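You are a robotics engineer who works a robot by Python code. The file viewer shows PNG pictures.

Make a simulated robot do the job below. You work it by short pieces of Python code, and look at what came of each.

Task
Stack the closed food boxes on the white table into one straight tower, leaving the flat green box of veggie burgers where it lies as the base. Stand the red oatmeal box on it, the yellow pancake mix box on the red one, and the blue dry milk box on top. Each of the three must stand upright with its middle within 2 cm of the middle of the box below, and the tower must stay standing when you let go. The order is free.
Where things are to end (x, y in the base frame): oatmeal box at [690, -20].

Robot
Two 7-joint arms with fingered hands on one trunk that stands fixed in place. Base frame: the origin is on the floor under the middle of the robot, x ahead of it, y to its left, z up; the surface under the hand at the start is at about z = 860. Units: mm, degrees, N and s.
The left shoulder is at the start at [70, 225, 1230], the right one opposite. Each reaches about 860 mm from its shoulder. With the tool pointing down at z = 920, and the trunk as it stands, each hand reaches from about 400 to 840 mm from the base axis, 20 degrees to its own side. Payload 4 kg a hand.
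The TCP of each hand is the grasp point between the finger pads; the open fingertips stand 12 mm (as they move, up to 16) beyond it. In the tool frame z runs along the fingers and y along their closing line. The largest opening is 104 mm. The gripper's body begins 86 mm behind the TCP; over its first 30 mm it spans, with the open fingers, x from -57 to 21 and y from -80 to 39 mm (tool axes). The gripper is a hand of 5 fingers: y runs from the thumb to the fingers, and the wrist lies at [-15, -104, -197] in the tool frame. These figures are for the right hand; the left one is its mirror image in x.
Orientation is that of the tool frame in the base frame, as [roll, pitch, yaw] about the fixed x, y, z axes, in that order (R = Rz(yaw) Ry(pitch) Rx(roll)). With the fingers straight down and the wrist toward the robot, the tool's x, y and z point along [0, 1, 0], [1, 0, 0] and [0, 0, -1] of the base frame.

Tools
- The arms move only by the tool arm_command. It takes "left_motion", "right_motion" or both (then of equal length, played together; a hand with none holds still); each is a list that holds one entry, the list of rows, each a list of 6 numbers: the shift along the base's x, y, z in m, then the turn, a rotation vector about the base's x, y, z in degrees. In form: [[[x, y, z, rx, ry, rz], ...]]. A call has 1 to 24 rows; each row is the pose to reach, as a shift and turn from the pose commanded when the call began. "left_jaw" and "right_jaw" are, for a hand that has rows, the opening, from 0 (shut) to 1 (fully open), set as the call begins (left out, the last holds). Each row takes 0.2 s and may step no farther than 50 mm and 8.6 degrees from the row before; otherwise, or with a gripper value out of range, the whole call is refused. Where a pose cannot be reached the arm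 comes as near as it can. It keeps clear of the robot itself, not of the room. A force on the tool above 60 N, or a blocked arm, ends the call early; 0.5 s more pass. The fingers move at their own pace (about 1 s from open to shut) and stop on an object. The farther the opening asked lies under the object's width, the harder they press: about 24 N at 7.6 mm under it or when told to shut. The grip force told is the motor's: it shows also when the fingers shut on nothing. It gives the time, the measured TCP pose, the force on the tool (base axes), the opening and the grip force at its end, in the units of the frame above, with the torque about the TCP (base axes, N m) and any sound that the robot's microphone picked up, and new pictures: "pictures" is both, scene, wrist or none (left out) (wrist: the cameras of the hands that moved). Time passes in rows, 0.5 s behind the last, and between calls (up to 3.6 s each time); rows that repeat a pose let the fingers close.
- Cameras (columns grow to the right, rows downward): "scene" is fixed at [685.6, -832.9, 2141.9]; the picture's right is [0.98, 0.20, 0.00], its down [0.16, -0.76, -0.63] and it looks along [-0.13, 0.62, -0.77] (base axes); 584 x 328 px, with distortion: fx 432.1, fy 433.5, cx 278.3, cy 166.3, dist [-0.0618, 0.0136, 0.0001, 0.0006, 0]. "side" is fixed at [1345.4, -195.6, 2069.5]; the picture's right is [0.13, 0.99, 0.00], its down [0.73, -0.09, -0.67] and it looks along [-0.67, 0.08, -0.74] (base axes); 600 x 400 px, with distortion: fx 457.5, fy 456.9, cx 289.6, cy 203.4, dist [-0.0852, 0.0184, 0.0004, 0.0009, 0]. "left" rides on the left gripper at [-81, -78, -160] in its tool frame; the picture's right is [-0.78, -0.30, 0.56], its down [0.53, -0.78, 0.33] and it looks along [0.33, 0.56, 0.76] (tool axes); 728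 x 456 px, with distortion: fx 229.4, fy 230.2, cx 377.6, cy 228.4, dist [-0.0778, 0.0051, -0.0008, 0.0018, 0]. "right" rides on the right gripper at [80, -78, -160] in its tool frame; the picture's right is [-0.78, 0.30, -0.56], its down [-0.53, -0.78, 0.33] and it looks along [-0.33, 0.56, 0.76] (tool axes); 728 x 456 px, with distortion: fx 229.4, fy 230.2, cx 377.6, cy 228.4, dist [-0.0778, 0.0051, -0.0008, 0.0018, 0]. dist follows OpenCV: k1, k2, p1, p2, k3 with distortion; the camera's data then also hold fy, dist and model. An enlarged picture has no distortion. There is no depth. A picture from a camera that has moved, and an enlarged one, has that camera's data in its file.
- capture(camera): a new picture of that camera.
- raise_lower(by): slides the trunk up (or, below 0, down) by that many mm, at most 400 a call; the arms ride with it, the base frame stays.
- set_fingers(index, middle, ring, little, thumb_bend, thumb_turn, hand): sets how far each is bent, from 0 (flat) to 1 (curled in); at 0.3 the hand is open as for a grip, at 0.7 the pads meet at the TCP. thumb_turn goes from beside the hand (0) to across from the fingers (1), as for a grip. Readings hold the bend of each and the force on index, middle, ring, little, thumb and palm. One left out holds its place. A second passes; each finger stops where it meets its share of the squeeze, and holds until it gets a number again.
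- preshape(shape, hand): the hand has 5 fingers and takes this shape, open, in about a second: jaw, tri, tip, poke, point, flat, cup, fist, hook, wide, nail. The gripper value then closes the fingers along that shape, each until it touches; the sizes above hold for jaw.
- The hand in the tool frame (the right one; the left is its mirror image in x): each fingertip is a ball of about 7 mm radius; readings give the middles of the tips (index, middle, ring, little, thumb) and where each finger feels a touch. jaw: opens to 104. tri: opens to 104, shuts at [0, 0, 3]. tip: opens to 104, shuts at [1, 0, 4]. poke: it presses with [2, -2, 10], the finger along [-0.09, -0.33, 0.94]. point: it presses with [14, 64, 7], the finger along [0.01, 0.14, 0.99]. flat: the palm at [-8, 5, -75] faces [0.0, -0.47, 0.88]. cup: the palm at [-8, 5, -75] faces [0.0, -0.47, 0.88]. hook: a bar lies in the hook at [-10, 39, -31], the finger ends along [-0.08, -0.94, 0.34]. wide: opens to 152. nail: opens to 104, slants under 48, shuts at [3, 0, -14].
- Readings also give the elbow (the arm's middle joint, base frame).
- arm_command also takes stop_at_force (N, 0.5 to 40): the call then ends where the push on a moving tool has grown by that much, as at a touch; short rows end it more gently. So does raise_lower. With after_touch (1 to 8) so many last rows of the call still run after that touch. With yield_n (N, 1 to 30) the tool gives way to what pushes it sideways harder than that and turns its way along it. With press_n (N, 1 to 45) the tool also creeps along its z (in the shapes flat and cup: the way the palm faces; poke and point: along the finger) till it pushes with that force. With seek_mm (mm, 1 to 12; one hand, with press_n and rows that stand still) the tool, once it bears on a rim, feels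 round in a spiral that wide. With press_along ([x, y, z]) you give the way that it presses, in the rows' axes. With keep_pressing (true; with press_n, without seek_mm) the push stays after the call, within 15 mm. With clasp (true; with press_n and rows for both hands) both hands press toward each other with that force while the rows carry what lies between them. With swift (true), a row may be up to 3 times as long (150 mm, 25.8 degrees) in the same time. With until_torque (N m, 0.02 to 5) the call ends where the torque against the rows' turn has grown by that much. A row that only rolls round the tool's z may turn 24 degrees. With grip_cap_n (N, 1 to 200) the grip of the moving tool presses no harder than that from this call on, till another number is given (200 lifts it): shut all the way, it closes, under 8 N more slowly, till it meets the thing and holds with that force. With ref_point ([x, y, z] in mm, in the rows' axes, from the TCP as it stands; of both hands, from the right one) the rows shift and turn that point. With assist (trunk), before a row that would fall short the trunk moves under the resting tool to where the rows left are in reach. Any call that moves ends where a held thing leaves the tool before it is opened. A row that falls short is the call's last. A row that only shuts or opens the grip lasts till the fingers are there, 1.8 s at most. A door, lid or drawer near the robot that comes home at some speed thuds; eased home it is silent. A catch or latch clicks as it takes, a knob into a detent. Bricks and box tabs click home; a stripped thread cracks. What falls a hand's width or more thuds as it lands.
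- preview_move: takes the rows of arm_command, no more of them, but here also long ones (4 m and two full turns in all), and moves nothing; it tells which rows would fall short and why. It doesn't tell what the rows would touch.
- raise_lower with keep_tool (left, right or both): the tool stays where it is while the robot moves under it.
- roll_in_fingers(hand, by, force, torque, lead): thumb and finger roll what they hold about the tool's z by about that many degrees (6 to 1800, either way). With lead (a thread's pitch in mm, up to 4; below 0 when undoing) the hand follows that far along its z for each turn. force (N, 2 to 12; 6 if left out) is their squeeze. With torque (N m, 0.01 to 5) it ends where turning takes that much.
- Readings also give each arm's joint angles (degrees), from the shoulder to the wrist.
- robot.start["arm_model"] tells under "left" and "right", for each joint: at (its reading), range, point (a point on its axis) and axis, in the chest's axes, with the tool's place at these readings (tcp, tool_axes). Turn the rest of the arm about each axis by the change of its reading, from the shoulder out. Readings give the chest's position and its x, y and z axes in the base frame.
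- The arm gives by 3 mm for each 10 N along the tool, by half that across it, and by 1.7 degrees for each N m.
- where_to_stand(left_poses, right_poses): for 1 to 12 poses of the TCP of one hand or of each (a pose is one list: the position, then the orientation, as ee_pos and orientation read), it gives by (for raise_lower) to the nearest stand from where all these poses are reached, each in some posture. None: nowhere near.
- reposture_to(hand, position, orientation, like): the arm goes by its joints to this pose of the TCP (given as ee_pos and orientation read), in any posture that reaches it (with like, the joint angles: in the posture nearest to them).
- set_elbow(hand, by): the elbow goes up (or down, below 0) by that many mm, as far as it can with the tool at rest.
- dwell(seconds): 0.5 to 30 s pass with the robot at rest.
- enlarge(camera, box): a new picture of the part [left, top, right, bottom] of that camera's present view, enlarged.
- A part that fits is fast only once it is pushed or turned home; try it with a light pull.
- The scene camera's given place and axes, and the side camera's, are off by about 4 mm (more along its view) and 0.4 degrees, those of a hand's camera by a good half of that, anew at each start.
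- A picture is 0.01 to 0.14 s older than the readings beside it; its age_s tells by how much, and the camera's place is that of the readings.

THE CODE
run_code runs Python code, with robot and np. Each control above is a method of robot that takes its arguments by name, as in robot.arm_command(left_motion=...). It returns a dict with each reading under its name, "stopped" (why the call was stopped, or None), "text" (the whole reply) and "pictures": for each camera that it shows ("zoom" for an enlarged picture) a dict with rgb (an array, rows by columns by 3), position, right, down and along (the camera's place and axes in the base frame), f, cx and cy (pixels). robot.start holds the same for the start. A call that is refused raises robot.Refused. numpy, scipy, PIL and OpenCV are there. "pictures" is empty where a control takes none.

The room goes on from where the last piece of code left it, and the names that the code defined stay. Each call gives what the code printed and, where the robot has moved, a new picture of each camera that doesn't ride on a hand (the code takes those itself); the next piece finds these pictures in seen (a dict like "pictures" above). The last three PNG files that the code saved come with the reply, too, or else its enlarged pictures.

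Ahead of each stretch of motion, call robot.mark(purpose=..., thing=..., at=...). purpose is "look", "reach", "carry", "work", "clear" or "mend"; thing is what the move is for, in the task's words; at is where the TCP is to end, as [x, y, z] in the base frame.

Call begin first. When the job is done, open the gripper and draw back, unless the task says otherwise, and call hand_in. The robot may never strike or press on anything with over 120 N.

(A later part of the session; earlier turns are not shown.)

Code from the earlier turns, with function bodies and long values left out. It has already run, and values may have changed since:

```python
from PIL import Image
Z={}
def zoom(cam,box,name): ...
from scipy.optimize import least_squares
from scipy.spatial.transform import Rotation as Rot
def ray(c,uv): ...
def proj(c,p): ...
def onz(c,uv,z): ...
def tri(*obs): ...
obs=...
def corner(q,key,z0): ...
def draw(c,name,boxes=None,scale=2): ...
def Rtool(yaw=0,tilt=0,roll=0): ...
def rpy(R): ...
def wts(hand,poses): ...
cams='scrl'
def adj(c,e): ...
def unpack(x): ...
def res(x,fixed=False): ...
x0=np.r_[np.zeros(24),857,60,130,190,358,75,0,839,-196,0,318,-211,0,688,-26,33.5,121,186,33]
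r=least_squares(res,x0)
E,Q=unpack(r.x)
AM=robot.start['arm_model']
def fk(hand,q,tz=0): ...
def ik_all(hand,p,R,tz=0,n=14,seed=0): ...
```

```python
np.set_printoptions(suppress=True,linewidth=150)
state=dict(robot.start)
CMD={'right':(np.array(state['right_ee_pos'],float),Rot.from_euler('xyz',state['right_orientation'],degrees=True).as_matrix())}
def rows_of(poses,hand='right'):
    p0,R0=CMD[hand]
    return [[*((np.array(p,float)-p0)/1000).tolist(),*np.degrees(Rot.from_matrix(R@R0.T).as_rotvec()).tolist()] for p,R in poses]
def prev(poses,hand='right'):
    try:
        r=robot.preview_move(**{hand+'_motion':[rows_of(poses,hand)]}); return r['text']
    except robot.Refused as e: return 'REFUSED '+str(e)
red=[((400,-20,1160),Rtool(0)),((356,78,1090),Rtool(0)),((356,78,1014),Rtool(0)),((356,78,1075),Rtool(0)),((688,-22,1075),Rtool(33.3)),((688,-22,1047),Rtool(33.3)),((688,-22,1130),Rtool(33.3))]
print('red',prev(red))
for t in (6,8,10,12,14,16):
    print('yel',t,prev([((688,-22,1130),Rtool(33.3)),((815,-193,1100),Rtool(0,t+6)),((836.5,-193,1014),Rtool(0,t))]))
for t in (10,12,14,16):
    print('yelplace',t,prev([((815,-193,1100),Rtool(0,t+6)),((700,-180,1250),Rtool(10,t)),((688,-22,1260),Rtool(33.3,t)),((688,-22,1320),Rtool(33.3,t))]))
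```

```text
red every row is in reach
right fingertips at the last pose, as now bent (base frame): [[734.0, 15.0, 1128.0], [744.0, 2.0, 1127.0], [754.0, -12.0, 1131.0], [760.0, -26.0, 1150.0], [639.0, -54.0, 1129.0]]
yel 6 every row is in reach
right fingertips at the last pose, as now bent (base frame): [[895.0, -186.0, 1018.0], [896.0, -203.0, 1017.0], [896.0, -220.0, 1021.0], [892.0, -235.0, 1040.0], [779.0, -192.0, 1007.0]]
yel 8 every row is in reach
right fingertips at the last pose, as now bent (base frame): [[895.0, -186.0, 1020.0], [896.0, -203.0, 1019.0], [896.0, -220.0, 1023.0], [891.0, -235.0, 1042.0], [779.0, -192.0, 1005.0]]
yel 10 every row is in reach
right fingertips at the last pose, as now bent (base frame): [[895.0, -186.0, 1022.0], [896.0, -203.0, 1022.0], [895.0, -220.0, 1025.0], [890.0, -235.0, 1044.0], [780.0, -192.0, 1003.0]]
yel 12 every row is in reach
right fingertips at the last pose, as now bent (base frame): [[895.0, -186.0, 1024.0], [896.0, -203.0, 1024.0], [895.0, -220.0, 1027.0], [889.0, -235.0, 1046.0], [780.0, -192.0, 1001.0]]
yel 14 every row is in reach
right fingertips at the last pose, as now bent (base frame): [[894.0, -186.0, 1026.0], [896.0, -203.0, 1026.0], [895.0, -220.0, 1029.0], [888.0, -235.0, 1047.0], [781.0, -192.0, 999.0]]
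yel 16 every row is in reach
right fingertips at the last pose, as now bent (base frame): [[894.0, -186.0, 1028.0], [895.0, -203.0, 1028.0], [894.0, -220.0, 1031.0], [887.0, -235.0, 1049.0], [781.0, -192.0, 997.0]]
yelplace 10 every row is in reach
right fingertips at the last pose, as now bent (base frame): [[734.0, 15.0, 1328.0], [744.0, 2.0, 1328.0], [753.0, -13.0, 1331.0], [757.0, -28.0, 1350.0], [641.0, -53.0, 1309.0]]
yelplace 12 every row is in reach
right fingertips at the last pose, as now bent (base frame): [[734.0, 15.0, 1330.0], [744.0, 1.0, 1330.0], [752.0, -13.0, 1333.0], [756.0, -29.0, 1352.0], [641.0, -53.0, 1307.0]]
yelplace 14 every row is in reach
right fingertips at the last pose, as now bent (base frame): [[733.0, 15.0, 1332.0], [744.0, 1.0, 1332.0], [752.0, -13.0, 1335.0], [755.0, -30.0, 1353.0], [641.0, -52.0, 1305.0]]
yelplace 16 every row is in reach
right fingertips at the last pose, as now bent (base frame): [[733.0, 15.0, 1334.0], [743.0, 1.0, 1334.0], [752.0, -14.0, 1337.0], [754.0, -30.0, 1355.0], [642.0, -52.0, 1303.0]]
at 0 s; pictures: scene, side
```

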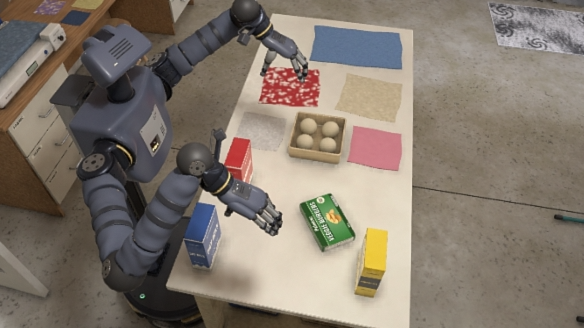

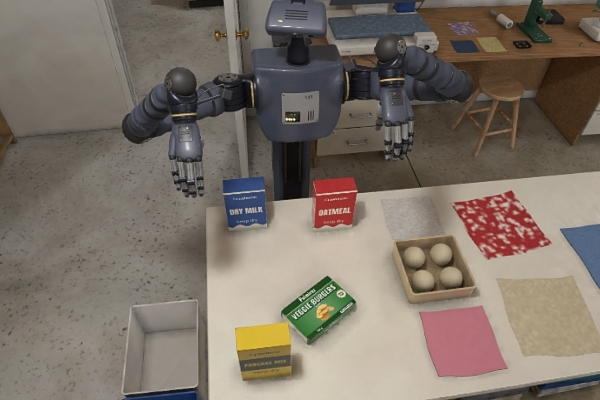

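```python
for tz in (215,150):
  for roll in (0,15,30,45):
    def S(p): return (p[0],p[1],p[2]-tz)
    seq=[((688,-22,1320),Rtool(33.3,10)),((450,-200,1250),Rtool(10,0,roll)),((317,-208,1090),Rtool(0,0,roll)),((317,-208,1014),Rtool(0,0,roll)),((330,-208,1070),Rtool(0,0,roll)),((450,-200,1250),Rtool(10,0,roll)),((560,-170,1450),Rtool(25,0,roll)),((688,-22,1455),Rtool(33.3,0,roll)),((688,-22,1425),Rtool(33.3,0,roll)),((688,-22,1500),Rtool(33.3,0,roll))]
    print(tz,roll,Rtool(0,0,roll)[:,2].round(2),prev([(S(p),R) for p,R in seq]).split('right fingertips')[0])
for roll in (0,15,30,45):
    print(roll,wts('right',[((317,-208,1014),Rtool(0,0,roll))]),wts('right',[((317,-208,1090),Rtool(0,0,roll))]),wts('right',[((688,-22,1455),Rtool(33.3,0,roll))]),wts('right',[((688,-22,1500),Rtool(33.3,0,roll))]))
```

```text
215 0 [ 0.  0. -1.] right hand would fall short: row 3, 4, 5, 6, 10 (row 3: joint 4 at its end (1 is at the shoulder); short by 126.0 mm and 6.0 degrees; another posture of the arm reaches the last pose; with assist the robot looks for a place from which the rows are in reach)

215 15 [ 0.    0.26 -0.97] right hand would fall short: row 3, 8, 10 (row 3: joint 4 at its end (1 is at the shoulder); short by 94.0 mm and 5.0 degrees; another posture of the arm reaches the last pose; with assist the robot looks for a place from which the rows are in reach)

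215 30 [ 0.    0.5  -0.87] right hand would fall short: row 8, 9, 10 (row 8: joint 7 at its end (1 is at the shoulder); short by 9.0 mm and 1.0 degrees; another posture of the arm reaches the last pose; with assist the robot looks for a place from which the rows are in reach)

215 45 [ 0.    0.71 -0.71] right hand would fall short: row 8, 9, 10 (row 8: joint 7 at its end (1 is at the shoulder); short by 11.0 mm and 1.0 degrees; another posture of the arm reaches the last pose; with assist the robot looks for a place from which the rows are in reach)

150 0 [ 0.  0. -1.] right hand would fall short: row 3, 4, 5, 6, 8, 9, 10 (row 3: joint 4 at its end (1 is at the shoulder); short by 137.0 mm and 7.0 degrees; another posture of the arm reaches the last pose; with assist the robot looks for a place from which the rows are in reach)

150 15 [ 0.    0.26 -0.97] right hand would fall short: row 3, 4, 5, 6, 8, 9, 10 (row 3: joint 4 at its end (1 is at the shoulder); short by 122.0 mm and 6.0 degrees; the last pose is in reach with the trunk moved by 150.0 mm; with assist the robot looks for a place from which the rows are in reach)

150 30 [ 0.    0.5  -0.87] right hand would fall short: row 3, 4, 5, 6, 8, 9, 10 (row 3: joint 4 at its end (1 is at the shoulder); short by 84.0 mm and 4.0 degrees; the last pose is in reach with the trunk moved by 50.0 mm; with assist the robot looks for a place from which the rows are in reach)

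150 45 [ 0.    0.71 -0.71] right hand would fall short: row 4, 5, 8, 9, 10 (row 4: joint 3, 5 at its end (1 is at the shoulder); short by 55.0 mm and 0.0 degrees; the last pose is in reach with the trunk moved by 100.0 mm; with assist the robot looks for a place from which the rows are in reach)

0 by: 200.0 by: -200.0 by: 200.0 by: None
15 by: 200.0 by: -200.0 by: None by: None
30 by: 200.0 by: -200.0 by: None by: None
45 by: 100.0 by: -200.0 by: None by: None
at 0 s; pictures: scene, side
```

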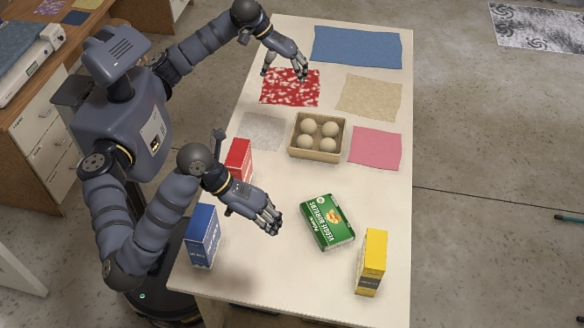

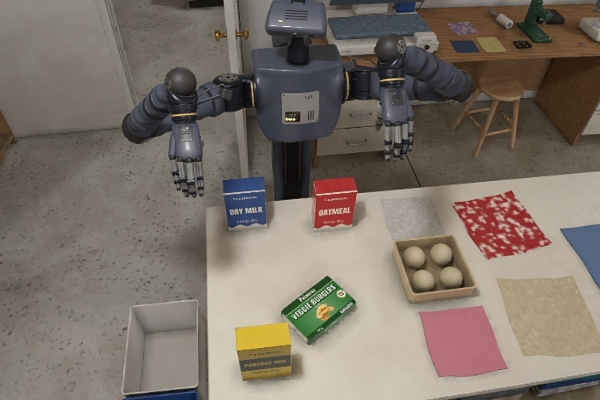

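```python
for tz in (215,):
  for ty in (0,10,20):
    for roll in (20,25,30,40):
        def S(p): return (p[0],p[1],p[2]-tz)
        s=8; d=24
        g=np.array((317,-208-s,1050-d)); Rg=Rtool(0,0,roll); Rp=Rtool(ty,0,roll)
        t=np.array((688+s*np.sin(np.radians(ty)),-22-s*np.cos(np.radians(ty)),1463-d))
        seq=[((688,-22,1243+215),Rtool(ty,10)),((540,-170,1380),Rtool(ty/2,5,roll/2)),((390,-260,1180),Rtool(0,0,roll)),(g+(0,-40,55),Rg),(g,Rg),(g+(5,0,30),Rg),((430,-210,1200),Rg),((550,-170,1420),Rp),(t+(-40,-40,35),Rp),(t+(0,0,20),Rp),(t,Rp),(t+(0,-30,55),Rp),(t+(-100,-130,60),Rp)]
        print(tz,ty,roll,prev([(S(p),R) for p,R in seq]).split('right fingertips')[0].strip())
rg=np.array(AM['right']['range'])
q=np.array(AM['right']['at']); q[3]=144; pts=fk('right',q)[2]; print('min dist',np.linalg.norm(pts[5]-pts[1]))
```

```text
215 0 20 right hand would fall short: row 4, 5, 6, 7 (row 4: joint 3, 5 at its end (1 is at the shoulder); short by 22.0 mm and 0.0 degrees; another posture of the arm reaches the last pose; with assist the robot looks for a place from which the rows are in reach)
215 0 25 right hand would fall short: row 4, 5, 6, 7 (row 4: joint 3, 5 at its end (1 is at the shoulder); short by 16.0 mm and 0.0 degrees; another posture of the arm reaches the last pose; with assist the robot looks for a place from which the rows are in reach)
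215 0 30 right hand would fall short: row 4, 5, 6, 7 (row 4: joint 3, 5 at its end (1 is at the shoulder); short by 11.0 mm and 0.0 degrees; another posture of the arm reaches the last pose; with assist the robot looks for a place from which the rows are in reach)
215 0 40 right hand would fall short: row 4, 5, 6, 7 (row 4: joint 3, 5 at its end (1 is at the shoulder); short by 11.0 mm and 0.0 degrees; another posture of the arm reaches the last pose; with assist the robot looks for a place from which the rows are in reach)
215 10 20 right hand would fall short: row 4, 5, 6, 7 (row 4: joint 3, 5 at its end (1 is at the shoulder); short by 22.0 mm and 0.0 degrees; another posture of the arm reaches the last pose; with assist the robot looks for a place from which the rows are in reach)
215 10 25 right hand would fall short: row 4, 5, 6, 7 (row 4: joint 3, 5 at its end (1 is at the shoulder); short by 16.0 mm and 0.0 degrees; another posture of the arm reaches the last pose; with assist the robot looks for a place from which the rows are in reach)
215 10 30 right hand would fall short: row 4, 5, 6, 7 (row 4: joint 3, 5 at its end (1 is at the shoulder); short by 11.0 mm and 0.0 degrees; another posture of the arm reaches the last pose; with assist the robot looks for a place from which the rows are in reach)
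215 10 40 right hand would fall short: row 4, 5, 6, 7 (row 4: joint 3, 5 at its end (1 is at the shoulder); short by 11.0 mm and 0.0 degrees; another posture of the arm reaches the last pose; with assist the robot looks for a place from which the rows are in reach)
215 20 20 right hand would fall short: row 4, 5, 6, 7 (row 4: joint 3, 5 at its end (1 is at the shoulder); short by 22.0 mm and 0.0 degrees; another posture of the arm reaches the last pose; with assist the robot looks for a place from which the rows are in reach)
215 20 25 right hand would fall short: row 4, 5, 6, 7 (row 4: joint 3, 5 at its end (1 is at the shoulder); short by 16.0 mm and 0.0 degrees; another posture of the arm reaches the last pose; with assist the robot looks for a place from which the rows are in reach)
215 20 30 right hand would fall short: row 4, 5, 6, 7 (row 4: joint 3, 5 at its end (1 is at the shoulder); short by 11.0 mm and 0.0 degrees; another posture of the arm reaches the last pose; with assist the robot looks for a place from which the rows are in reach)
215 20 40 right hand would fall short: row 4, 5, 6, 7 (row 4: joint 3, 5 at its end (1 is at the shoulder); short by 11.0 mm and 0.0 degrees; another posture of the arm reaches the last pose; with assist the robot looks for a place from which the rows are in reach)
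min dist 236.51168716084288
at 0 s; pictures: scene, side
```

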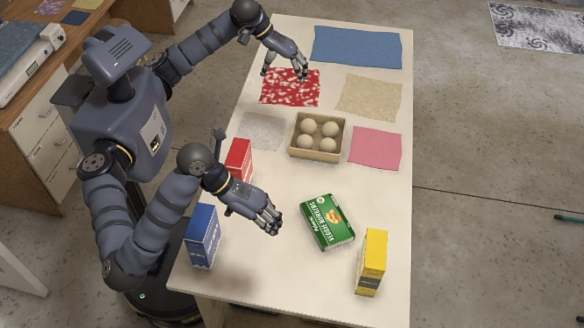

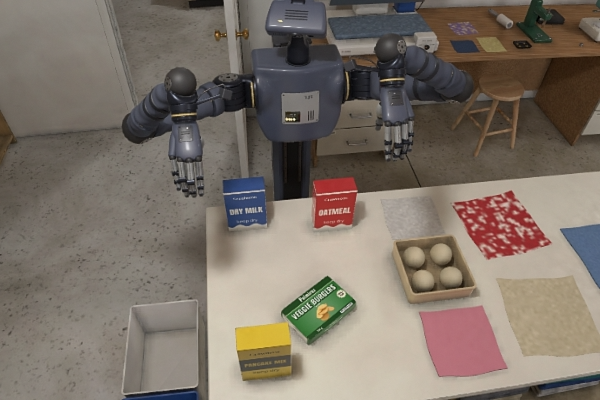

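```python
def sweep(hand,p,R,tz,step=15):
    m=AM[hand]; rg=np.array(m['range']); out=[]
    p0,R0,pts0=fk(hand,m['at'],tz); wt=R0.T@(pts0[5]-p0); S=pts0[1]
    W=np.array(p)+R@wt; n=(W-S)/np.linalg.norm(W-S)
    sg=-1 if hand=='right' else 1
    u=np.array([0,0,-1.]); u=u-n*(u@n); u/=np.linalg.norm(u); v=np.cross(n,u)
    return S,W,n,u,v
def ik_e(hand,p,R,tz,edir,q0):
    S,W,n,u,v=sweep(hand,p,R,tz)
    def f(q):
        a,b,pts=fk(hand,q,tz); e=pts[3]-pts[1]; e=e-n*(e@n); e/=np.linalg.norm(e)+1e-9
        return np.r_[a-p,Rot.from_matrix(b@R.T).as_rotvec()*300,(e-edir)*100]
    s=least_squares(f,q0,max_nfev=40); return s.x,np.linalg.norm(s.fun)
wrap=lambda q:(np.array(q)+180)%360-180
def table(hand,p,R,tz,angs):
    p=np.array(p,float); S,W,n,u,v=sweep(hand,p,R,tz); q=np.array([60,40,-60,110,-100,80,-120.]); rg=np.array(AM[hand]['range'])
    print('W',W.round(0),'dist',np.linalg.norm(W-S).round(0))
    for a in angs:
        ed=u*np.cos(np.radians(a))+v*np.sin(np.radians(a))
        q,e=ik_e(hand,p,R,tz,ed,q); qq=wrap(q)
        if qq[5]<0: qq[4]+=180;qq[6]+=180;qq[5]*=-1; qq=wrap(qq)
        m=np.minimum(qq-rg[:,0],rg[:,1]-qq)
        print(a,qq.round(0),'margin',m.min().round(0),'j',m.argmin()+1,'elbow',fk(hand,q,tz)[2][3].round(0),'' if e<1 else 'ERR %.0f'%e)
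for roll,tz in ((0,215),(30,215),(60,215),(90,215),(90,0),(60,0)):
    print('roll',roll,'tz',tz); table('right',(317,-216,1020),Rtool(0,0,roll),tz,range(-150,1,25))
```

```text
roll 0 tz 215
W [ 213. -231. 1217.] dist 268.0
-150 [  93.   29. -166.  138.  176.   77.  -31.] margin -19.0 j 3 elbow [ 363. -381. 1444.] 
-125 [  82.   50. -148.  138.  175.   75.  -55.] margin -11.0 j 5 elbow [ 288. -472. 1399.] 
-100 [  50.   65. -110.  138.  174.   73.  -80.] margin -10.0 j 5 elbow [ 187. -516. 1338.] 
-75 [  -1.   61.  -54.  138.  175.   70. -105.] margin -11.0 j 5 elbow [  81. -507. 1271.] 
-50 [ -24.   43.  -24.  138.  177.   69. -130.] margin -13.0 j 5 elbow [ -12. -446. 1213.] 
-25 [ -32.   21.   -9.  138.  179.   68. -156.] margin -15.0 j 5 elbow [ -73. -344. 1172.] 
0 [ -33.   -1.    2.  138. -179.   68.  178.] margin -15.0 j 5 elbow [ -92. -221. 1158.] 
roll 30 tz 215
W [ 213. -328. 1183.] dist 315.0
-150 [  92.   62. -166.  128.  134.   44.  -15.] margin -19.0 j 3 elbow [ 233. -514. 1431.] 
-125 [  48.   79. -111.  128.  149.   29.  -45.] margin 15.0 j 5 elbow [ 126. -547. 1386.] 
-100 [ -29.   68.  -24.  128. -173.   24.  -98.] margin -9.0 j 5 elbow [  24. -530. 1324.] 
-75 [ -39.   47.   -3.  129. -142.   33. -143.] margin 15.0 j 4 elbow [ -55. -467. 1257.] 
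-50 [ -38.   25.    8.  129. -132.   49. -169.] margin 3.0 j 7 elbow [ -95. -370. 1198.] 
-25 [ -32.    4.   19.  129. -132.   67.  173.] margin -1.0 j 7 elbow [ -89. -257. 1157.] 
0 [ -23.  -16.   32.  129. -137.   83.  156.] margin 7.0 j 2 elbow [ -38. -148. 1143.] 
roll 60 tz 215
W [ 213. -394. 1106.] dist 405.0
-150 [  63.   72. -138.  109.   73.   40.   49.] margin 9.0 j 3 elbow [ 169. -535. 1379.] 
-125 [ -8.  74. -55. 109.  40.  23.  71.] margin 35.0 j 4 elbow [  69. -539. 1340.] 
-100 [-35.  58. -14. 109. -30.  21. 130.] margin 31.0 j 1 elbow [ -17. -502. 1286.] 
-75 [-38.  38.   4. 109. -69.  37. 158.] margin 14.0 j 7 elbow [ -71. -430. 1227.] 
-50 [-34.  19.  17. 109. -87.  57. 164.] margin 8.0 j 7 elbow [ -85. -337. 1175.] 
-25 [ -25.    1.   31.  109. -100.   78.  163.] margin 9.0 j 7 elbow [ -55. -240. 1140.] 
0 [ -13.  -15.   48.  109. -114.   98.  157.] margin 8.0 j 2 elbow [  13. -157. 1127.] 
roll 90 tz 215
W [ 213. -413. 1005.] dist 499.0
-150 [  33.   62. -111.   85.   51.   67.   84.] margin 36.0 j 3 elbow [ 158. -508. 1296.] 
-125 [ -2.  61. -62.  85.  25.  57. 100.] margin 58.0 j 6 elbow [  75. -505. 1268.] 
-100 [-21.  49. -27.  85.  -5.  53. 121.] margin 45.0 j 1 elbow [   6. -469. 1230.] 
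-75 [-27.  33.  -4.  85. -34.  59. 140.] margin 32.0 j 7 elbow [ -37. -405. 1189.] 
-50 [-25.  17.  14.  85. -58.  72. 153.] margin 19.0 j 7 elbow [ -46. -326. 1153.] 
-25 [-19.   2.  32.  85. -77.  88. 160.] margin 12.0 j 7 elbow [ -20. -247. 1128.] 
0 [ -8. -10.  52.  85. -95. 105. 161.] margin 10.0 j 6 elbow [  38. -183. 1119.] 
roll 90 tz 0
W [ 213. -413. 1005.] dist 325.0
-150 [-44. 106. -24. 126.  59.  59.  82.] margin 18.0 j 4 elbow [ 140. -546. 1276.] 
-125 [  85.   98. -139.  126.   36.   42.  102.] margin 8.0 j 3 elbow [  36. -555. 1218.] 
-100 [ 121.  118. -161.  126.   -2.   35.  137.] margin -14.0 j 3 elbow [ -46. -521. 1139.] 
-75 [ 133.  138. -158.  126.  -39.   43.  171.] margin -11.0 j 3 elbow [ -92. -452. 1053.] 
-50 [ 144.  158. -151.  126.  -61.   61. -170.] margin -11.0 j 2 elbow [ -92. -360.  976.] 
-25 [ 156.  176. -141.  126.  -74.   82. -161.] margin -29.0 j 2 elbow [ -47. -263.  924.] 
0 [ 172. -169. -128.  126.  -84.  105. -157.] margin -146.0 j 2 elbow [  35. -179.  905.] 
roll 60 tz 0
W [ 213. -394. 1106.] dist 253.0
-150 [-15. 120. -43. 141.  76.  36.  61.] margin 3.0 j 4 elbow [ 124. -518. 1377.] 
-125 [ 35. 108. -79. 141.  43.  15.  89.] margin 3.0 j 4 elbow [  25. -546. 1302.] 
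-100 [  98.  115. -129.  141.  -54.   18. -178.] margin -6.0 j 7 elbow [ -49. -533. 1200.] 
-75 [ 128.  132. -143.  141.  -78.   41. -158.] margin 3.0 j 4 elbow [ -85. -481. 1089.] 
-50 [ 145.  150. -144.  141.  -87.   65. -155.] margin -3.0 j 2 elbow [ -76. -401.  991.] 
-25 [ 160.  168. -139.  141.  -94.   89. -155.] margin -21.0 j 2 elbow [ -24. -306.  924.] 
0 [ 176. -176. -130.  141. -101.  113. -158.] margin -153.0 j 2 elbow [  63. -216.  900.]
at 0 s; pictures: none, as the robot has not moved
```

```python
def short(t):
    t=t.split('right fingertips')[0].strip()
    return t.replace('right hand would fall short: ','').replace('(1 is at the shoulder)','').split('; another')[0].split('; the last')[0][:110]
tz=215
def S(p): return (p[0],p[1],p[2]-tz)
for ty in (12,33.3):
    for roll,s,d in ((30,8,24),(45,20,22),(60,22,35),(75,20,45),(90,20,55)):
        g=np.array((317,-208-s,1050-d)); Rg=Rtool(0,0,roll); Rp=Rtool(ty,0,roll)
        t=np.array((688+s*np.sin(np.radians(ty)),-22-s*np.cos(np.radians(ty)),1463-d))
        for nm,via in (('A',[((450,-200,1250),Rtool(5,0,roll))]),('B',[((520,-260,1330),Rtool(5,0,roll*.6)),((400,-330,1150),Rg)]),('C',[((520,-150,1250),Rtool(5,0,roll*.6)),((400,-260,1130),Rg)])):
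            seq=[((688,-22,1243+215),Rtool(ty,10))]+via+[(g-Rg[:,2]*75,Rg),(g,Rg),(g+(5,0,30),Rg),((430,-210,1150),Rg),((550,-170,1400),Rp),(t+(-40,-40,35),Rp),(t+(0,0,20),Rp),(t,Rp),(t-Rp[:,2]*70,Rp)]
            print(ty,roll,nm,len(via),short(prev([(S(p),R) for p,R in seq])))
```

```text
12 30 A 1 row 4, 5, 6 (row 4: joint 3, 5 at its end ; short by 76.0 mm and 0.0 degrees
12 30 B 2 row 5, 6, 7 (row 5: joint 3, 5 at its end ; short by 76.0 mm and 0.0 degrees
12 30 C 2 row 5, 6, 7 (row 5: joint 3, 5 at its end ; short by 76.0 mm and 0.0 degrees
12 45 A 1 row 3, 4, 6, 7 (row 3: joint 3, 7 at its end ; short by 58.0 mm and 1.0 degrees
12 45 B 2 row 4, 5 (row 4: joint 7 at its end ; short by 82.0 mm and 0.0 degrees
12 45 C 2 row 4, 5, 7, 8 (row 4: joint 3, 7 at its end ; short by 75.0 mm and 1.0 degrees
12 60 A 1 row 3, 4, 5, 6 (row 3: joint 7 at its end ; short by 109.0 mm and 2.0 degrees
12 60 B 2 row 3, 4, 5, 6, 7 (row 3: joint 7 at its end ; short by 11.0 mm and 1.0 degrees
12 60 C 2 row 4, 5, 6, 7 (row 4: joint 7 at its end ; short by 114.0 mm and 0.0 degrees
12 75 A 1 row 3, 4, 5, 6 (row 3: joint 7 at its end ; short by 151.0 mm and 4.0 degrees
12 75 B 2 row 3, 4, 5, 6, 7 (row 3: joint 7 at its end ; short by 15.0 mm and 2.0 degrees
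12 75 C 2 row 3, 4, 5, 6, 7 (row 3: joint 7 at its end ; short by 19.0 mm and 3.0 degrees
12 90 A 1 row 3, 4, 5, 6 (row 3: joint 7 at its end ; short by 178.0 mm and 3.0 degrees
12 90 B 2 row 4, 5, 6, 7 (row 4: joint 7 at its end ; short by 178.0 mm and 1.0 degrees
12 90 C 2 row 3, 4, 5, 6, 7 (row 3: joint 7 at its end ; short by 29.0 mm and 5.0 degrees
33.3 30 A 1 row 4, 5, 6, 9, 10, 11 (row 4: joint 3, 5 at its end ; short by 76.0 mm and 0.0 degrees
33.3 30 B 2 row 5, 6, 7, 10, 11, 12 (row 5: joint 3, 5 at its end ; short by 76.0 mm and 0.0 degrees
33.3 30 C 2 row 5, 6, 7, 10, 11, 12 (row 5: joint 3, 5 at its end ; short by 76.0 mm and 0.0 degrees
33.3 45 A 1 row 3, 4, 6, 7, 9, 10, 11 (row 3: joint 3, 7 at its end ; short by 58.0 mm and 1.0 degrees; no clear posture r
33.3 45 B 2 row 4, 5, 10, 11, 12 (row 4: joint 7 at its end ; short by 82.0 mm and 0.0 degrees; no clear posture reaches t
33.3 45 C 2 row 4, 5, 7, 8, 10, 11, 12 (row 4: joint 3, 7 at its end ; short by 75.0 mm and 1.0 degrees; no clear posture 
33.3 60 A 1 row 3, 4, 5, 6, 9, 10, 11 (row 3: joint 7 at its end ; short by 109.0 mm and 2.0 degrees; no clear posture rea
33.3 60 B 2 row 3, 4, 5, 6, 7, 10, 11, 12 (row 3: joint 7 at its end ; short by 11.0 mm and 1.0 degrees; no clear posture 
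33.3 60 C 2 row 4, 5, 6, 7, 10, 11, 12 (row 4: joint 7 at its end ; short by 114.0 mm and 0.0 degrees; no clear posture re
33.3 75 A 1 row 3, 4, 5, 6, 9, 10, 11 (row 3: joint 7 at its end ; short by 153.0 mm and 4.0 degrees; no clear posture rea
33.3 75 B 2 row 3, 4, 5, 6, 7, 10, 11, 12 (row 3: joint 7 at its end ; short by 15.0 mm and 2.0 degrees; no clear posture 
33.3 75 C 2 row 3, 4, 5, 6, 7, 10, 11, 12 (row 3: joint 7 at its end ; short by 19.0 mm and 3.0 degrees; no clear posture 
33.3 90 A 1 row 3, 4, 5, 6, 9, 10, 11 (row 3: joint 7 at its end ; short by 178.0 mm and 3.0 degrees; no clear posture rea
33.3 90 B 2 row 4, 5, 6, 7, 10, 11, 12 (row 4: joint 7 at its end ; short by 178.0 mm and 1.0 degrees; no clear posture re
33.3 90 C 2 row 3, 4, 5, 6, 7, 10, 11, 12 (row 3: joint 7 at its end ; short by 29.0 mm and 5.0 degrees; no clear posture
at 0 s; pictures: scene, side
```

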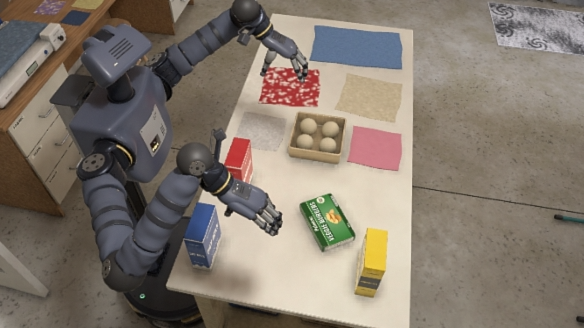

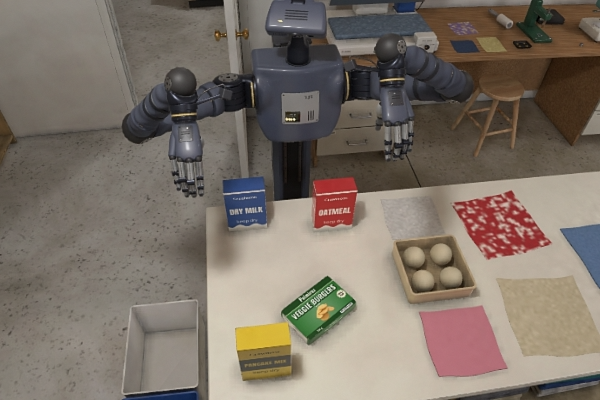

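```python
CMD['left']=(np.array(state['left_ee_pos'],float),Rot.from_euler('xyz',state['left_orientation'],degrees=True).as_matrix())
def short(t):
    t=t.split('left fingertips')[0].split('right fingertips')[0].strip()
    return t.replace(' hand would fall short: ',' ').replace('(1 is at the shoulder)','').split('; another')[0].split('; the last')[0][:150]
for tz in (0,215):
  for ty in (33.3,):
    for roll,s,d in ((0,0,33),(20,0,26),(30,8,24),(45,20,22),(60,22,35),(90,20,55)):
        g=np.array((317,-208+s,1050-d)); Rg=Rtool(0,0,-roll); Rp=Rtool(ty,0,-roll)
        t=np.array((688-s*np.sin(np.radians(ty)),-22+s*np.cos(np.radians(ty)),1463-d))
        seq=[((420,20,1250),Rtool(0,0,-roll*.6)),(g-Rg[:,2]*75,Rg),(g,Rg),(g+(5,0,30),Rg),((430,-100,1200),Rtool(10,0,-roll)),((520,-40,1400),Rp),(t+(-60,-20,35),Rp),(t+(0,0,20),Rp),(t,Rp),(t-Rp[:,2]*70,Rp)]
        print(tz,ty,roll,short(prev([(S(p),R) for p,R in seq],'left')))
for roll,tz in ((0,215),(30,215),(45,215),(90,0)):
    print('roll',roll,'tz',tz); table('left',(317,-200,1020),Rtool(0,0,-roll),tz,range(150,-1,-25))
```

```text
0 33.3 0 left row 2, 3, 4, 7, 8, 9, 10 (row 2: the arm would meet the robot's body; short by 23.0 mm and 0.0 degrees; no clear posture reaches the last pose fr
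0 33.3 20 left row 7, 8, 9, 10 (row 7: the arm is stretched; short by 19.0 mm and 0.0 degrees
0 33.3 30 left row 10 (row 10: the arm is stretched; short by 12.0 mm and 0.0 degrees
0 33.3 45 every row is in reach
0 33.3 60 left row 2, 3, 4, 5 (row 2: joint 4 at its end ; short by 143.0 mm and 13.0 degrees
0 33.3 90 left row 2, 3, 4, 5, 6, 7, 8, 9, 10 (row 2: joint 4 at its end ; short by 246.0 mm and 29.0 degrees
215 33.3 0 left row 2, 3, 4, 10 (row 2: the arm would meet the robot's body; short by 12.0 mm and 0.0 degrees
215 33.3 20 every row is in reach
215 33.3 30 every row is in reach
215 33.3 45 left row 2, 3, 4, 5 (row 2: joint 5 at its end ; short by 135.0 mm and 10.0 degrees
215 33.3 60 left row 2, 3, 4, 5, 6, 7 (row 2: joint 5 at its end ; short by 181.0 mm and 17.0 degrees
215 33.3 90 left row 6, 7, 8, 9, 10 (row 6: the arm would meet the robot's body; short by 144.0 mm and 17.0 degrees
roll 0 tz 215
W [ 213. -185. 1217.] dist 489.0
150 [ 105.  -50. -141.   88. -105.   56.  -31.] margin -27.0 j 2 elbow [ 271.  -37. 1484.] 
125 [  90.  -37. -134.   88. -119.   72.  -39.] margin -14.0 j 2 elbow [ 324.   12. 1430.] 
100 [  74.  -27. -123.   88. -135.   87.  -50.] margin -4.0 j 2 elbow [ 344.   59. 1357.] 
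75 [  58.  -19. -111.   88. -153.   97.  -64.] margin 4.0 j 2 elbow [ 327.   98. 1278.] 
50 [  41.  -15.  -98.   88. -174.  102.  -81.] margin -10.0 j 5 elbow [ 275.  119. 1207.] 
25 [ 24. -15. -83.  88. 165. 101. -99.] margin -1.0 j 5 elbow [ 200.  120. 1159.] 
0 [   7.  -19.  -70.   88.  145.   93. -116.] margin 4.0 j 2 elbow [ 114.  100. 1142.] 
roll 30 tz 215
W [ 213.  -88. 1183.] dist 431.0
150 [ 100.  -43. -150.  103. -151.   59.   19.] margin -20.0 j 2 elbow [ 306.   -8. 1468.] 
125 [  87.  -27. -141.  103. -157.   68.   -1.] margin -4.0 j 2 elbow [ 358.   62. 1413.] 
100 [  73.  -14. -129.  103. -165.   75.  -21.] margin -1.0 j 5 elbow [ 370.  131. 1338.] 
75 [  56.   -4. -115.  103. -176.   78.  -42.] margin -12.0 j 5 elbow [ 340.  185. 1257.] 
50 [ 38.   2. -99. 103. 174.  78. -62.] margin -10.0 j 5 elbow [ 274.  216. 1184.] 
25 [ 20.   2. -82. 103. 164.  74. -82.] margin 0.0 j 5 elbow [ 184.  217. 1135.] 
0 [   1.   -3.  -66.  103.  155.   67. -102.] margin 9.0 j 5 elbow [  87.  188. 1117.] 
roll 45 tz 215
W [ 213.  -50. 1149.] dist 428.0
150 [  92.  -40. -158.  104. -169.   69.   36.] margin -17.0 j 2 elbow [ 319.    5. 1436.] 
125 [  82.  -23. -147.  104. -177.   71.   15.] margin -13.0 j 5 elbow [ 364.   83. 1386.] 
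100 [  69.   -9. -134.  104.  175.   71.   -6.] margin -11.0 j 5 elbow [ 369.  160. 1317.] 
75 [  54.    3. -118.  104.  168.   68.  -28.] margin -4.0 j 5 elbow [ 332.  221. 1242.] 
50 [  36.    9. -100.  104.  162.   63.  -49.] margin 2.0 j 5 elbow [ 260.  256. 1176.] 
25 [ 17.   9. -81. 104. 158.  56. -71.] margin 6.0 j 5 elbow [ 168.  257. 1131.] 
0 [ -2.   3. -63. 104. 158.  48. -95.] margin 6.0 j 5 elbow [  71.  224. 1115.] 
roll 90 tz 0
W [ 213.   -3. 1005.] dist 349.0
150 [ 105.  -32. -149.  121.  166.  101.   64.] margin -9.0 j 2 elbow [ 342.   43. 1284.] 
125 [  92.  -14. -141.  121.  152.   93.   43.] margin 6.0 j 3 elbow [ 388.  131. 1224.] 
100 [  77.    1. -129.  121.  141.   81.   24.] margin 18.0 j 3 elbow [ 389.  213. 1142.] 
75 [  59.   12. -114.  121.  135.   66.    7.] margin 23.0 j 4 elbow [ 345.  274. 1053.] 
50 [ 37.  17. -95. 121. 134.  50. -11.] margin 23.0 j 4 elbow [265. 302. 974.] 
25 [ 15.  15. -75. 121. 141.  34. -36.] margin 23.0 j 5 elbow [162. 292. 920.] 
0 [ -4.   7. -58. 121. 167.  24. -78.] margin -3.0 j 5 elbow [ 58. 246. 901.]
at 0 s; pictures: scene, side
```

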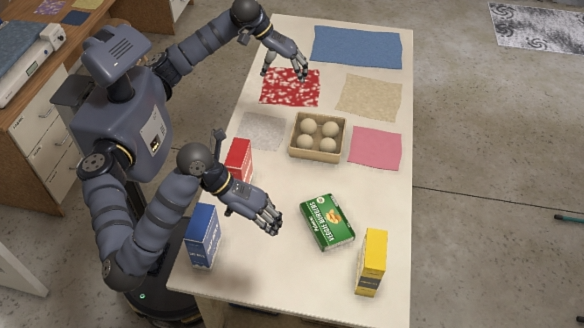

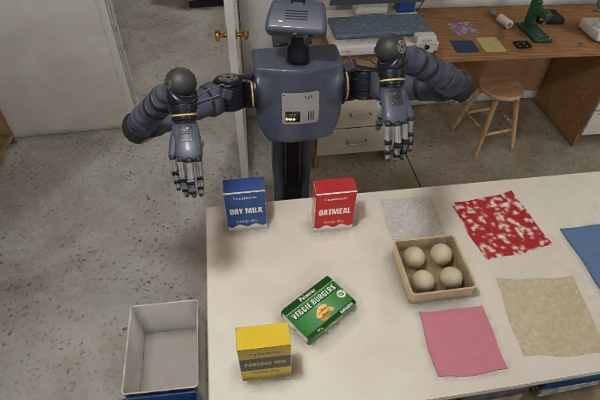

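```python
from scipy.interpolate import BSpline
from scipy.spatial.transform import Slerp
def curve(ctrl,R0,R1,n,rot=(0,1)):
    C=np.array(ctrl,float); k=min(3,len(C)-1)
    t=np.r_[np.zeros(k),np.linspace(0,1,len(C)-k+1),np.ones(k)]
    pts=BSpline(t,C,k)(np.linspace(0,1,600)); L=np.r_[0,np.cumsum(np.linalg.norm(np.diff(pts,axis=0),axis=1))]
    tt=np.linspace(0,1,400); v=np.sin(np.pi/2*np.clip(tt/.25,0,1))*np.sin(np.pi/2*np.clip((1-tt)/.35,0,1)); s=np.cumsum(v); s=(s-s[0])/(s[-1]-s[0])
    u=np.interp(np.arange(1,n+1)/n,tt,s); sl=Slerp([0,1],Rot.from_matrix([R0,R1])); out=[]
    for a in u:
        p=np.array([np.interp(a*L[-1],L,pts[:,i]) for i in range(3)])
        b=np.clip((a-rot[0])/(rot[1]-rot[0]),0,1); b=b*b*(3-2*b) if rot!=(0,1) else b
        out.append((p,sl([b]).as_matrix()[0]))
    return out
def steps(poses,hand):
    ps=[CMD[hand]]+list(poses)
    return round(max(np.linalg.norm(np.array(a[0])-b[0]) for a,b in zip(ps,ps[1:])),1),round(max(np.degrees(Rot.from_matrix(a[1]@b[1].T).magnitude()) for a,b in zip(ps,ps[1:])),1)
def meas(r,hand): return np.array(r[hand+'_ee_pos'],float),Rot.from_euler('xyz',r[hand+'_orientation'],degrees=True).as_matrix()
def show(r,hands):
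    print('t',r['time_s'],'stopped',r['stopped'],'chest',r.get('chest position'))
    for h in hands:
        for k in ('ee_pos','orientation','force','ft_torque','opening','grasp_force','finger forces','fingertips','joint angles','elbow'): print(' ',h,k,r.get(h+'_'+k))
    ex=[l for l in r['text'].split('\n') if not l.startswith(('left_','right_','chest','time_s','trunk travel'))]
    print(ex)
def go(right=None,left=None,**kw):
    global last
    a={}
    if right is not None: a['right_motion']=[rows_of(right,'right')]
    if left is not None: a['left_motion']=[rows_of(left,'left')]
    r=robot.arm_command(**a,**kw); last=r
    for h,ps in (('right',right),('left',left)):
        if ps is not None: CMD[h]=(np.array(ps[-1][0],float),ps[-1][1]) if not r['stopped'] else meas(r,h)
    show(r,[h for h,ps in (('right',right),('left',left)) if ps is not None]); return r
g=np.array([356.4,81,1016.])
path=curve([CMD['right'][0],(450,-130,1215),(356.4,81,1170),(356.4,81,1085),g],CMD['right'][1],Rtool(-0.2),19)
print(steps(path,'right'),[p.round(0).tolist() for p,_ in path]); pv=short(prev(path)); print(pv)
if pv.startswith('every'):
    robot.mark(purpose='reach',thing='red oatmeal box',at=g.tolist())
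    r=go(right=path,right_jaw=1.0,pictures='wrist')
    Image.fromarray(r['pictures']['right']['rgb']).save('w.png')
```

```text
(np.float64(37.4), np.float64(0.0)) [[513.0, -306.0, 1290.0], [507.0, -290.0, 1283.0], [499.0, -266.0, 1273.0], [488.0, -236.0, 1261.0], [475.0, -204.0, 1249.0], [463.0, -171.0, 1237.0], [450.0, -138.0, 1225.0], [436.0, -105.0, 1213.0], [423.0, -72.0, 1202.0], [409.0, -39.0, 1190.0], [395.0, -7.0, 1178.0], [382.0, 24.0, 1162.0], [369.0, 52.0, 1141.0], [361.0, 71.0, 1112.0], [357.0, 79.0, 1081.0], [357.0, 81.0, 1053.0], [356.0, 81.0, 1033.0], [356.0, 81.0, 1020.0], [356.0, 81.0, 1016.0]]
every row is in reach
t 4.3 stopped None chest [-0.8, -0.4, 1231.1]
  right ee_pos [358.6, 82.0, 1016.2]
  right orientation [180.0, 0.0, 90.1]
  right force [-0.7, -0.2, 0.4]
  right ft_torque [-0.01, 0.02, 0.01]
  right opening 103.4
  right grasp_force 0.1
  right finger forces [0.1, 0.0, 0.1, 0.0, 0.0, 0.1]
  right fingertips [[7.1, 57.8, 3.6], [-11.5, 59.0, 3.7], [-27.8, 59.0, 0.1], [-42.5, 56.4, -19.2], [-0.3, -58.8, 2.4]]
  right joint angles [103.3, -1.5, -101.6, 122.2, -115.7, 93.9, -54.7]
  right elbow [390.8, -198.7, 1304.1]
["right joints allow a turn about the tool's z of: [300.0, -90.0]"]
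at 4 s; pictures: scene, side, w.png
```

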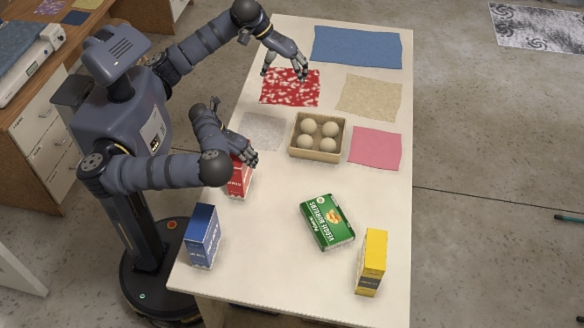

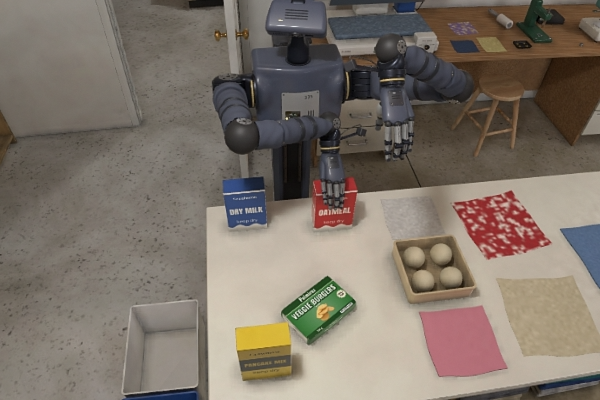

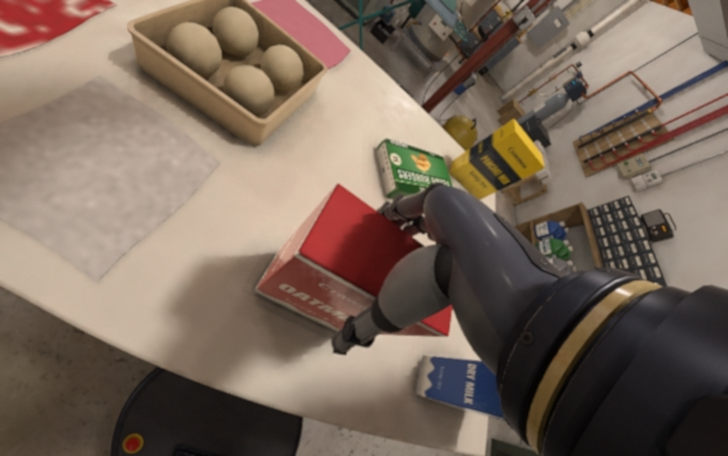

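```python
c=r['pictures']['right']; print({a:b for a,b in c.items() if a!='rgb'})
# hand-camera corrections expressed in the tool frame
HC={}
for h,k in (('right','r'),('left','l')):
    R0=meas(robot.start,h)[1]; HC[h]=(R0.T@E[k][:3],R0.T@E[k][3:])
def adjh(c,h,R): return adj(c,np.r_[R@HC[h][0],R@HC[h][1]])
draw(adjh(c,'right',meas(r,'right')[1]),'w2',Q)
z=zoom('right',[230,165,470,355],'r_r1')
```

```text
{'position': array([ 279.2,  161.5, 1177.1]), 'right': array([ 0.2965, -0.7753,  0.5576]), 'down': array([-0.776 , -0.536 , -0.3327]), 'along': array([ 0.5568, -0.334 , -0.7606]), 'f': 229.4, 'cx': 377.6, 'cy': 228.4, 'fy': 230.2, 'dist': array([-0.0778,  0.0051, -0.0008,  0.0018,  0.    ]), 'model': 'radial', 'age_s': 0.047}
r_r1 (453, 728, 3) {'position': array([ 279.2,  161.5, 1177.1]), 'right': array([ 0.2965, -0.7753,  0.5576]), 'down': array([-0.776 , -0.536 , -0.3327]), 'along': array([ 0.5568, -0.334 , -0.7606]), 'f': 518.0, 'cx': 434.2, 'cy': 148.5, 'age_s': 0.047}
at 4 s; pictures: w2.png, r_r1.png
```

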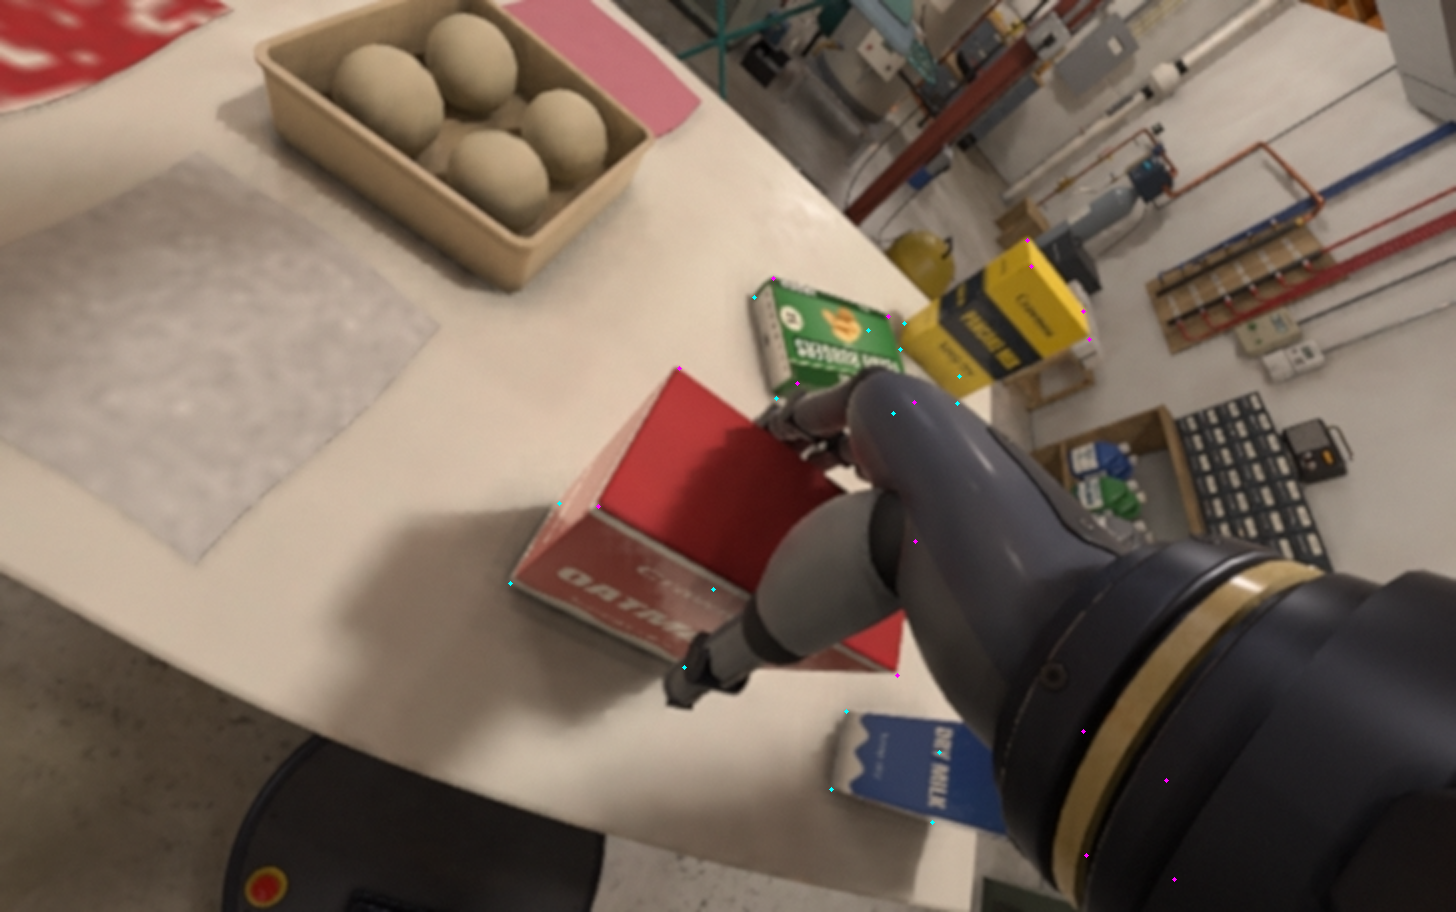

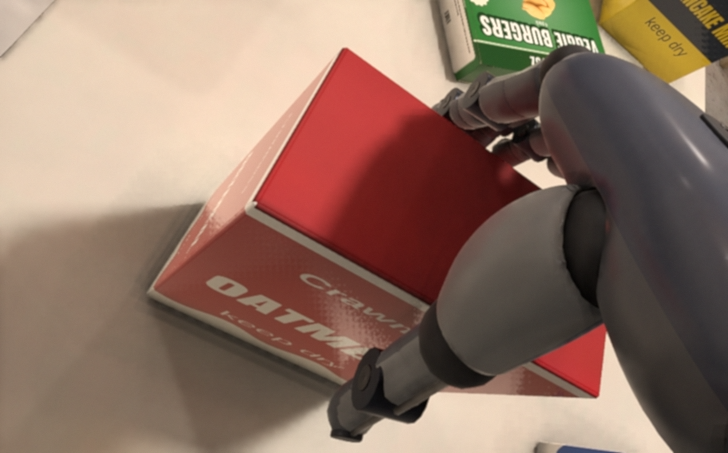

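```python
r=go(right=[CMD['right']],right_jaw=0.0,pictures='wrist')
z=zoom('right',[230,165,470,355],'r_r2')
```

```text
t 6.4 stopped None chest [-0.5, -0.3, 1231.1]
  right ee_pos [358.8, 82.0, 1016.5]
  right orientation [180.0, 0.2, 89.6]
  right force [2.0, 1.1, 2.2]
  right ft_torque [-0.01, -0.02, 0.03]
  right opening 57.4
  right grasp_force 11.7
  right finger forces [1.1, 0.5, 0.4, 0.0, 0.6, 0.1]
  right fingertips [[6.1, 31.1, 4.2], [-11.3, 32.6, 3.1], [-26.9, 31.3, 0.5], [-41.3, 41.7, -11.8], [-0.3, -42.5, 2.5]]
  right joint angles [103.3, -1.6, -101.5, 122.1, -115.5, 94.1, -54.4]
  right elbow [388.9, -194.9, 1301.0]
["right joints allow a turn about the tool's z of: [300.0, -90.0]"]
r_r2 (453, 728, 3) {'position': array([ 279.3,  162.9, 1176.3]), 'right': array([ 0.2906, -0.7769,  0.5585]), 'down': array([-0.7802, -0.5303, -0.3317]), 'along': array([ 0.5539, -0.3394, -0.7603]), 'f': 518.0, 'cx': 434.2, 'cy': 148.5, 'age_s': 0.021}
at 6 s; pictures: scene, side, r_r2.png
```

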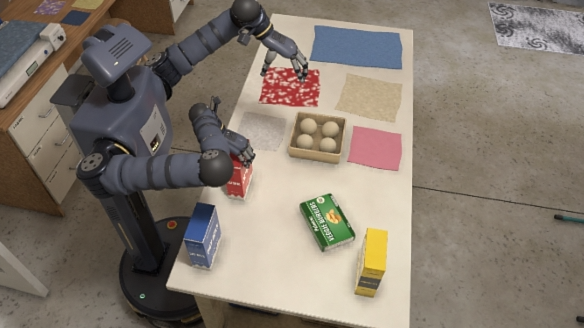

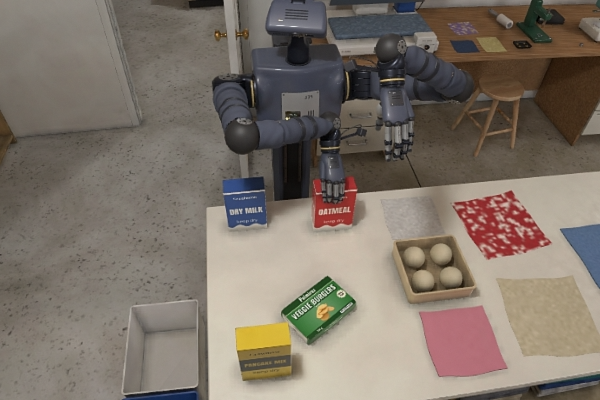

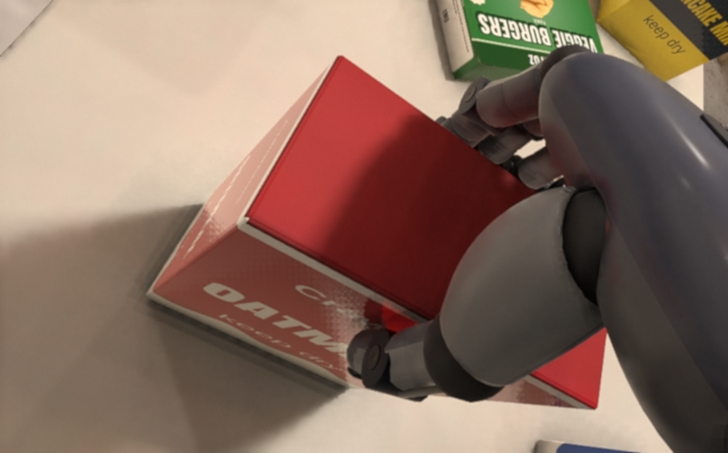

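```python
r=robot.capture(camera='right'); print(r['text']); print(r.keys())
z=zoom('right',[230,165,470,355],'r_r3')
```

```text
taken
dict_keys(['stopped', 'text', 'taken', 'pictures'])
r_r3 (453, 728, 3) {'position': array([ 279.3,  162.9, 1176.3]), 'right': array([ 0.2906, -0.7769,  0.5585]), 'down': array([-0.7802, -0.5303, -0.3317]), 'along': array([ 0.5539, -0.3394, -0.7603]), 'f': 518.0, 'cx': 434.2, 'cy': 148.5, 'age_s': 0.021}
at 6 s; pictures: r_r3.png
```

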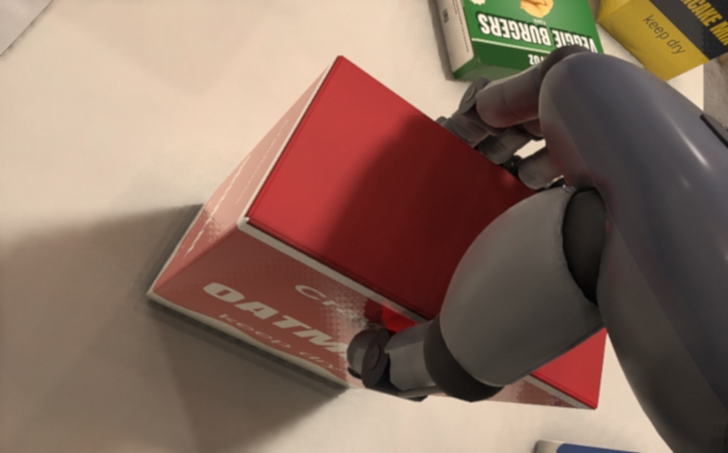

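```python
r=robot.dwell(seconds=0.5); show(r,['right'])
z=zoom('right',[230,165,470,355],'r_r3')
```

```text
t 6.9 stopped None chest [-0.7, -0.5, 1231.1]
  right ee_pos [358.1, 81.8, 1016.0]
  right orientation [-179.9, 0.2, 89.6]
  right force [1.3, -0.2, 0.1]
  right ft_torque [0.01, 0.03, 0.14]
  right opening 51.7
  right grasp_force 24.0
  right finger forces [12.4, 5.9, 2.7, 2.3, 22.6, 0.1]
  right fingertips [[6.1, 31.1, 4.2], [-11.4, 31.5, 2.6], [-27.7, 30.4, 0.6], [-42.2, 39.8, -11.0], [0.7, -36.5, 2.3]]
  right joint angles [103.3, -1.6, -101.6, 122.2, -115.4, 94.0, -54.5]
  right elbow [388.9, -194.9, 1301.0]
[]
r_r3 (453, 728, 3) {'position': array([ 279.3,  162.8, 1176.4]), 'right': array([ 0.2945, -0.7766,  0.5568]), 'down': array([-0.7818, -0.5309, -0.3269]), 'along': array([ 0.5495, -0.3391, -0.7636]), 'f': 518.0, 'cx': 434.2, 'cy': 148.5, 'age_s': 0.033}
at 7 s; pictures: scene, side, r_r3.png
```

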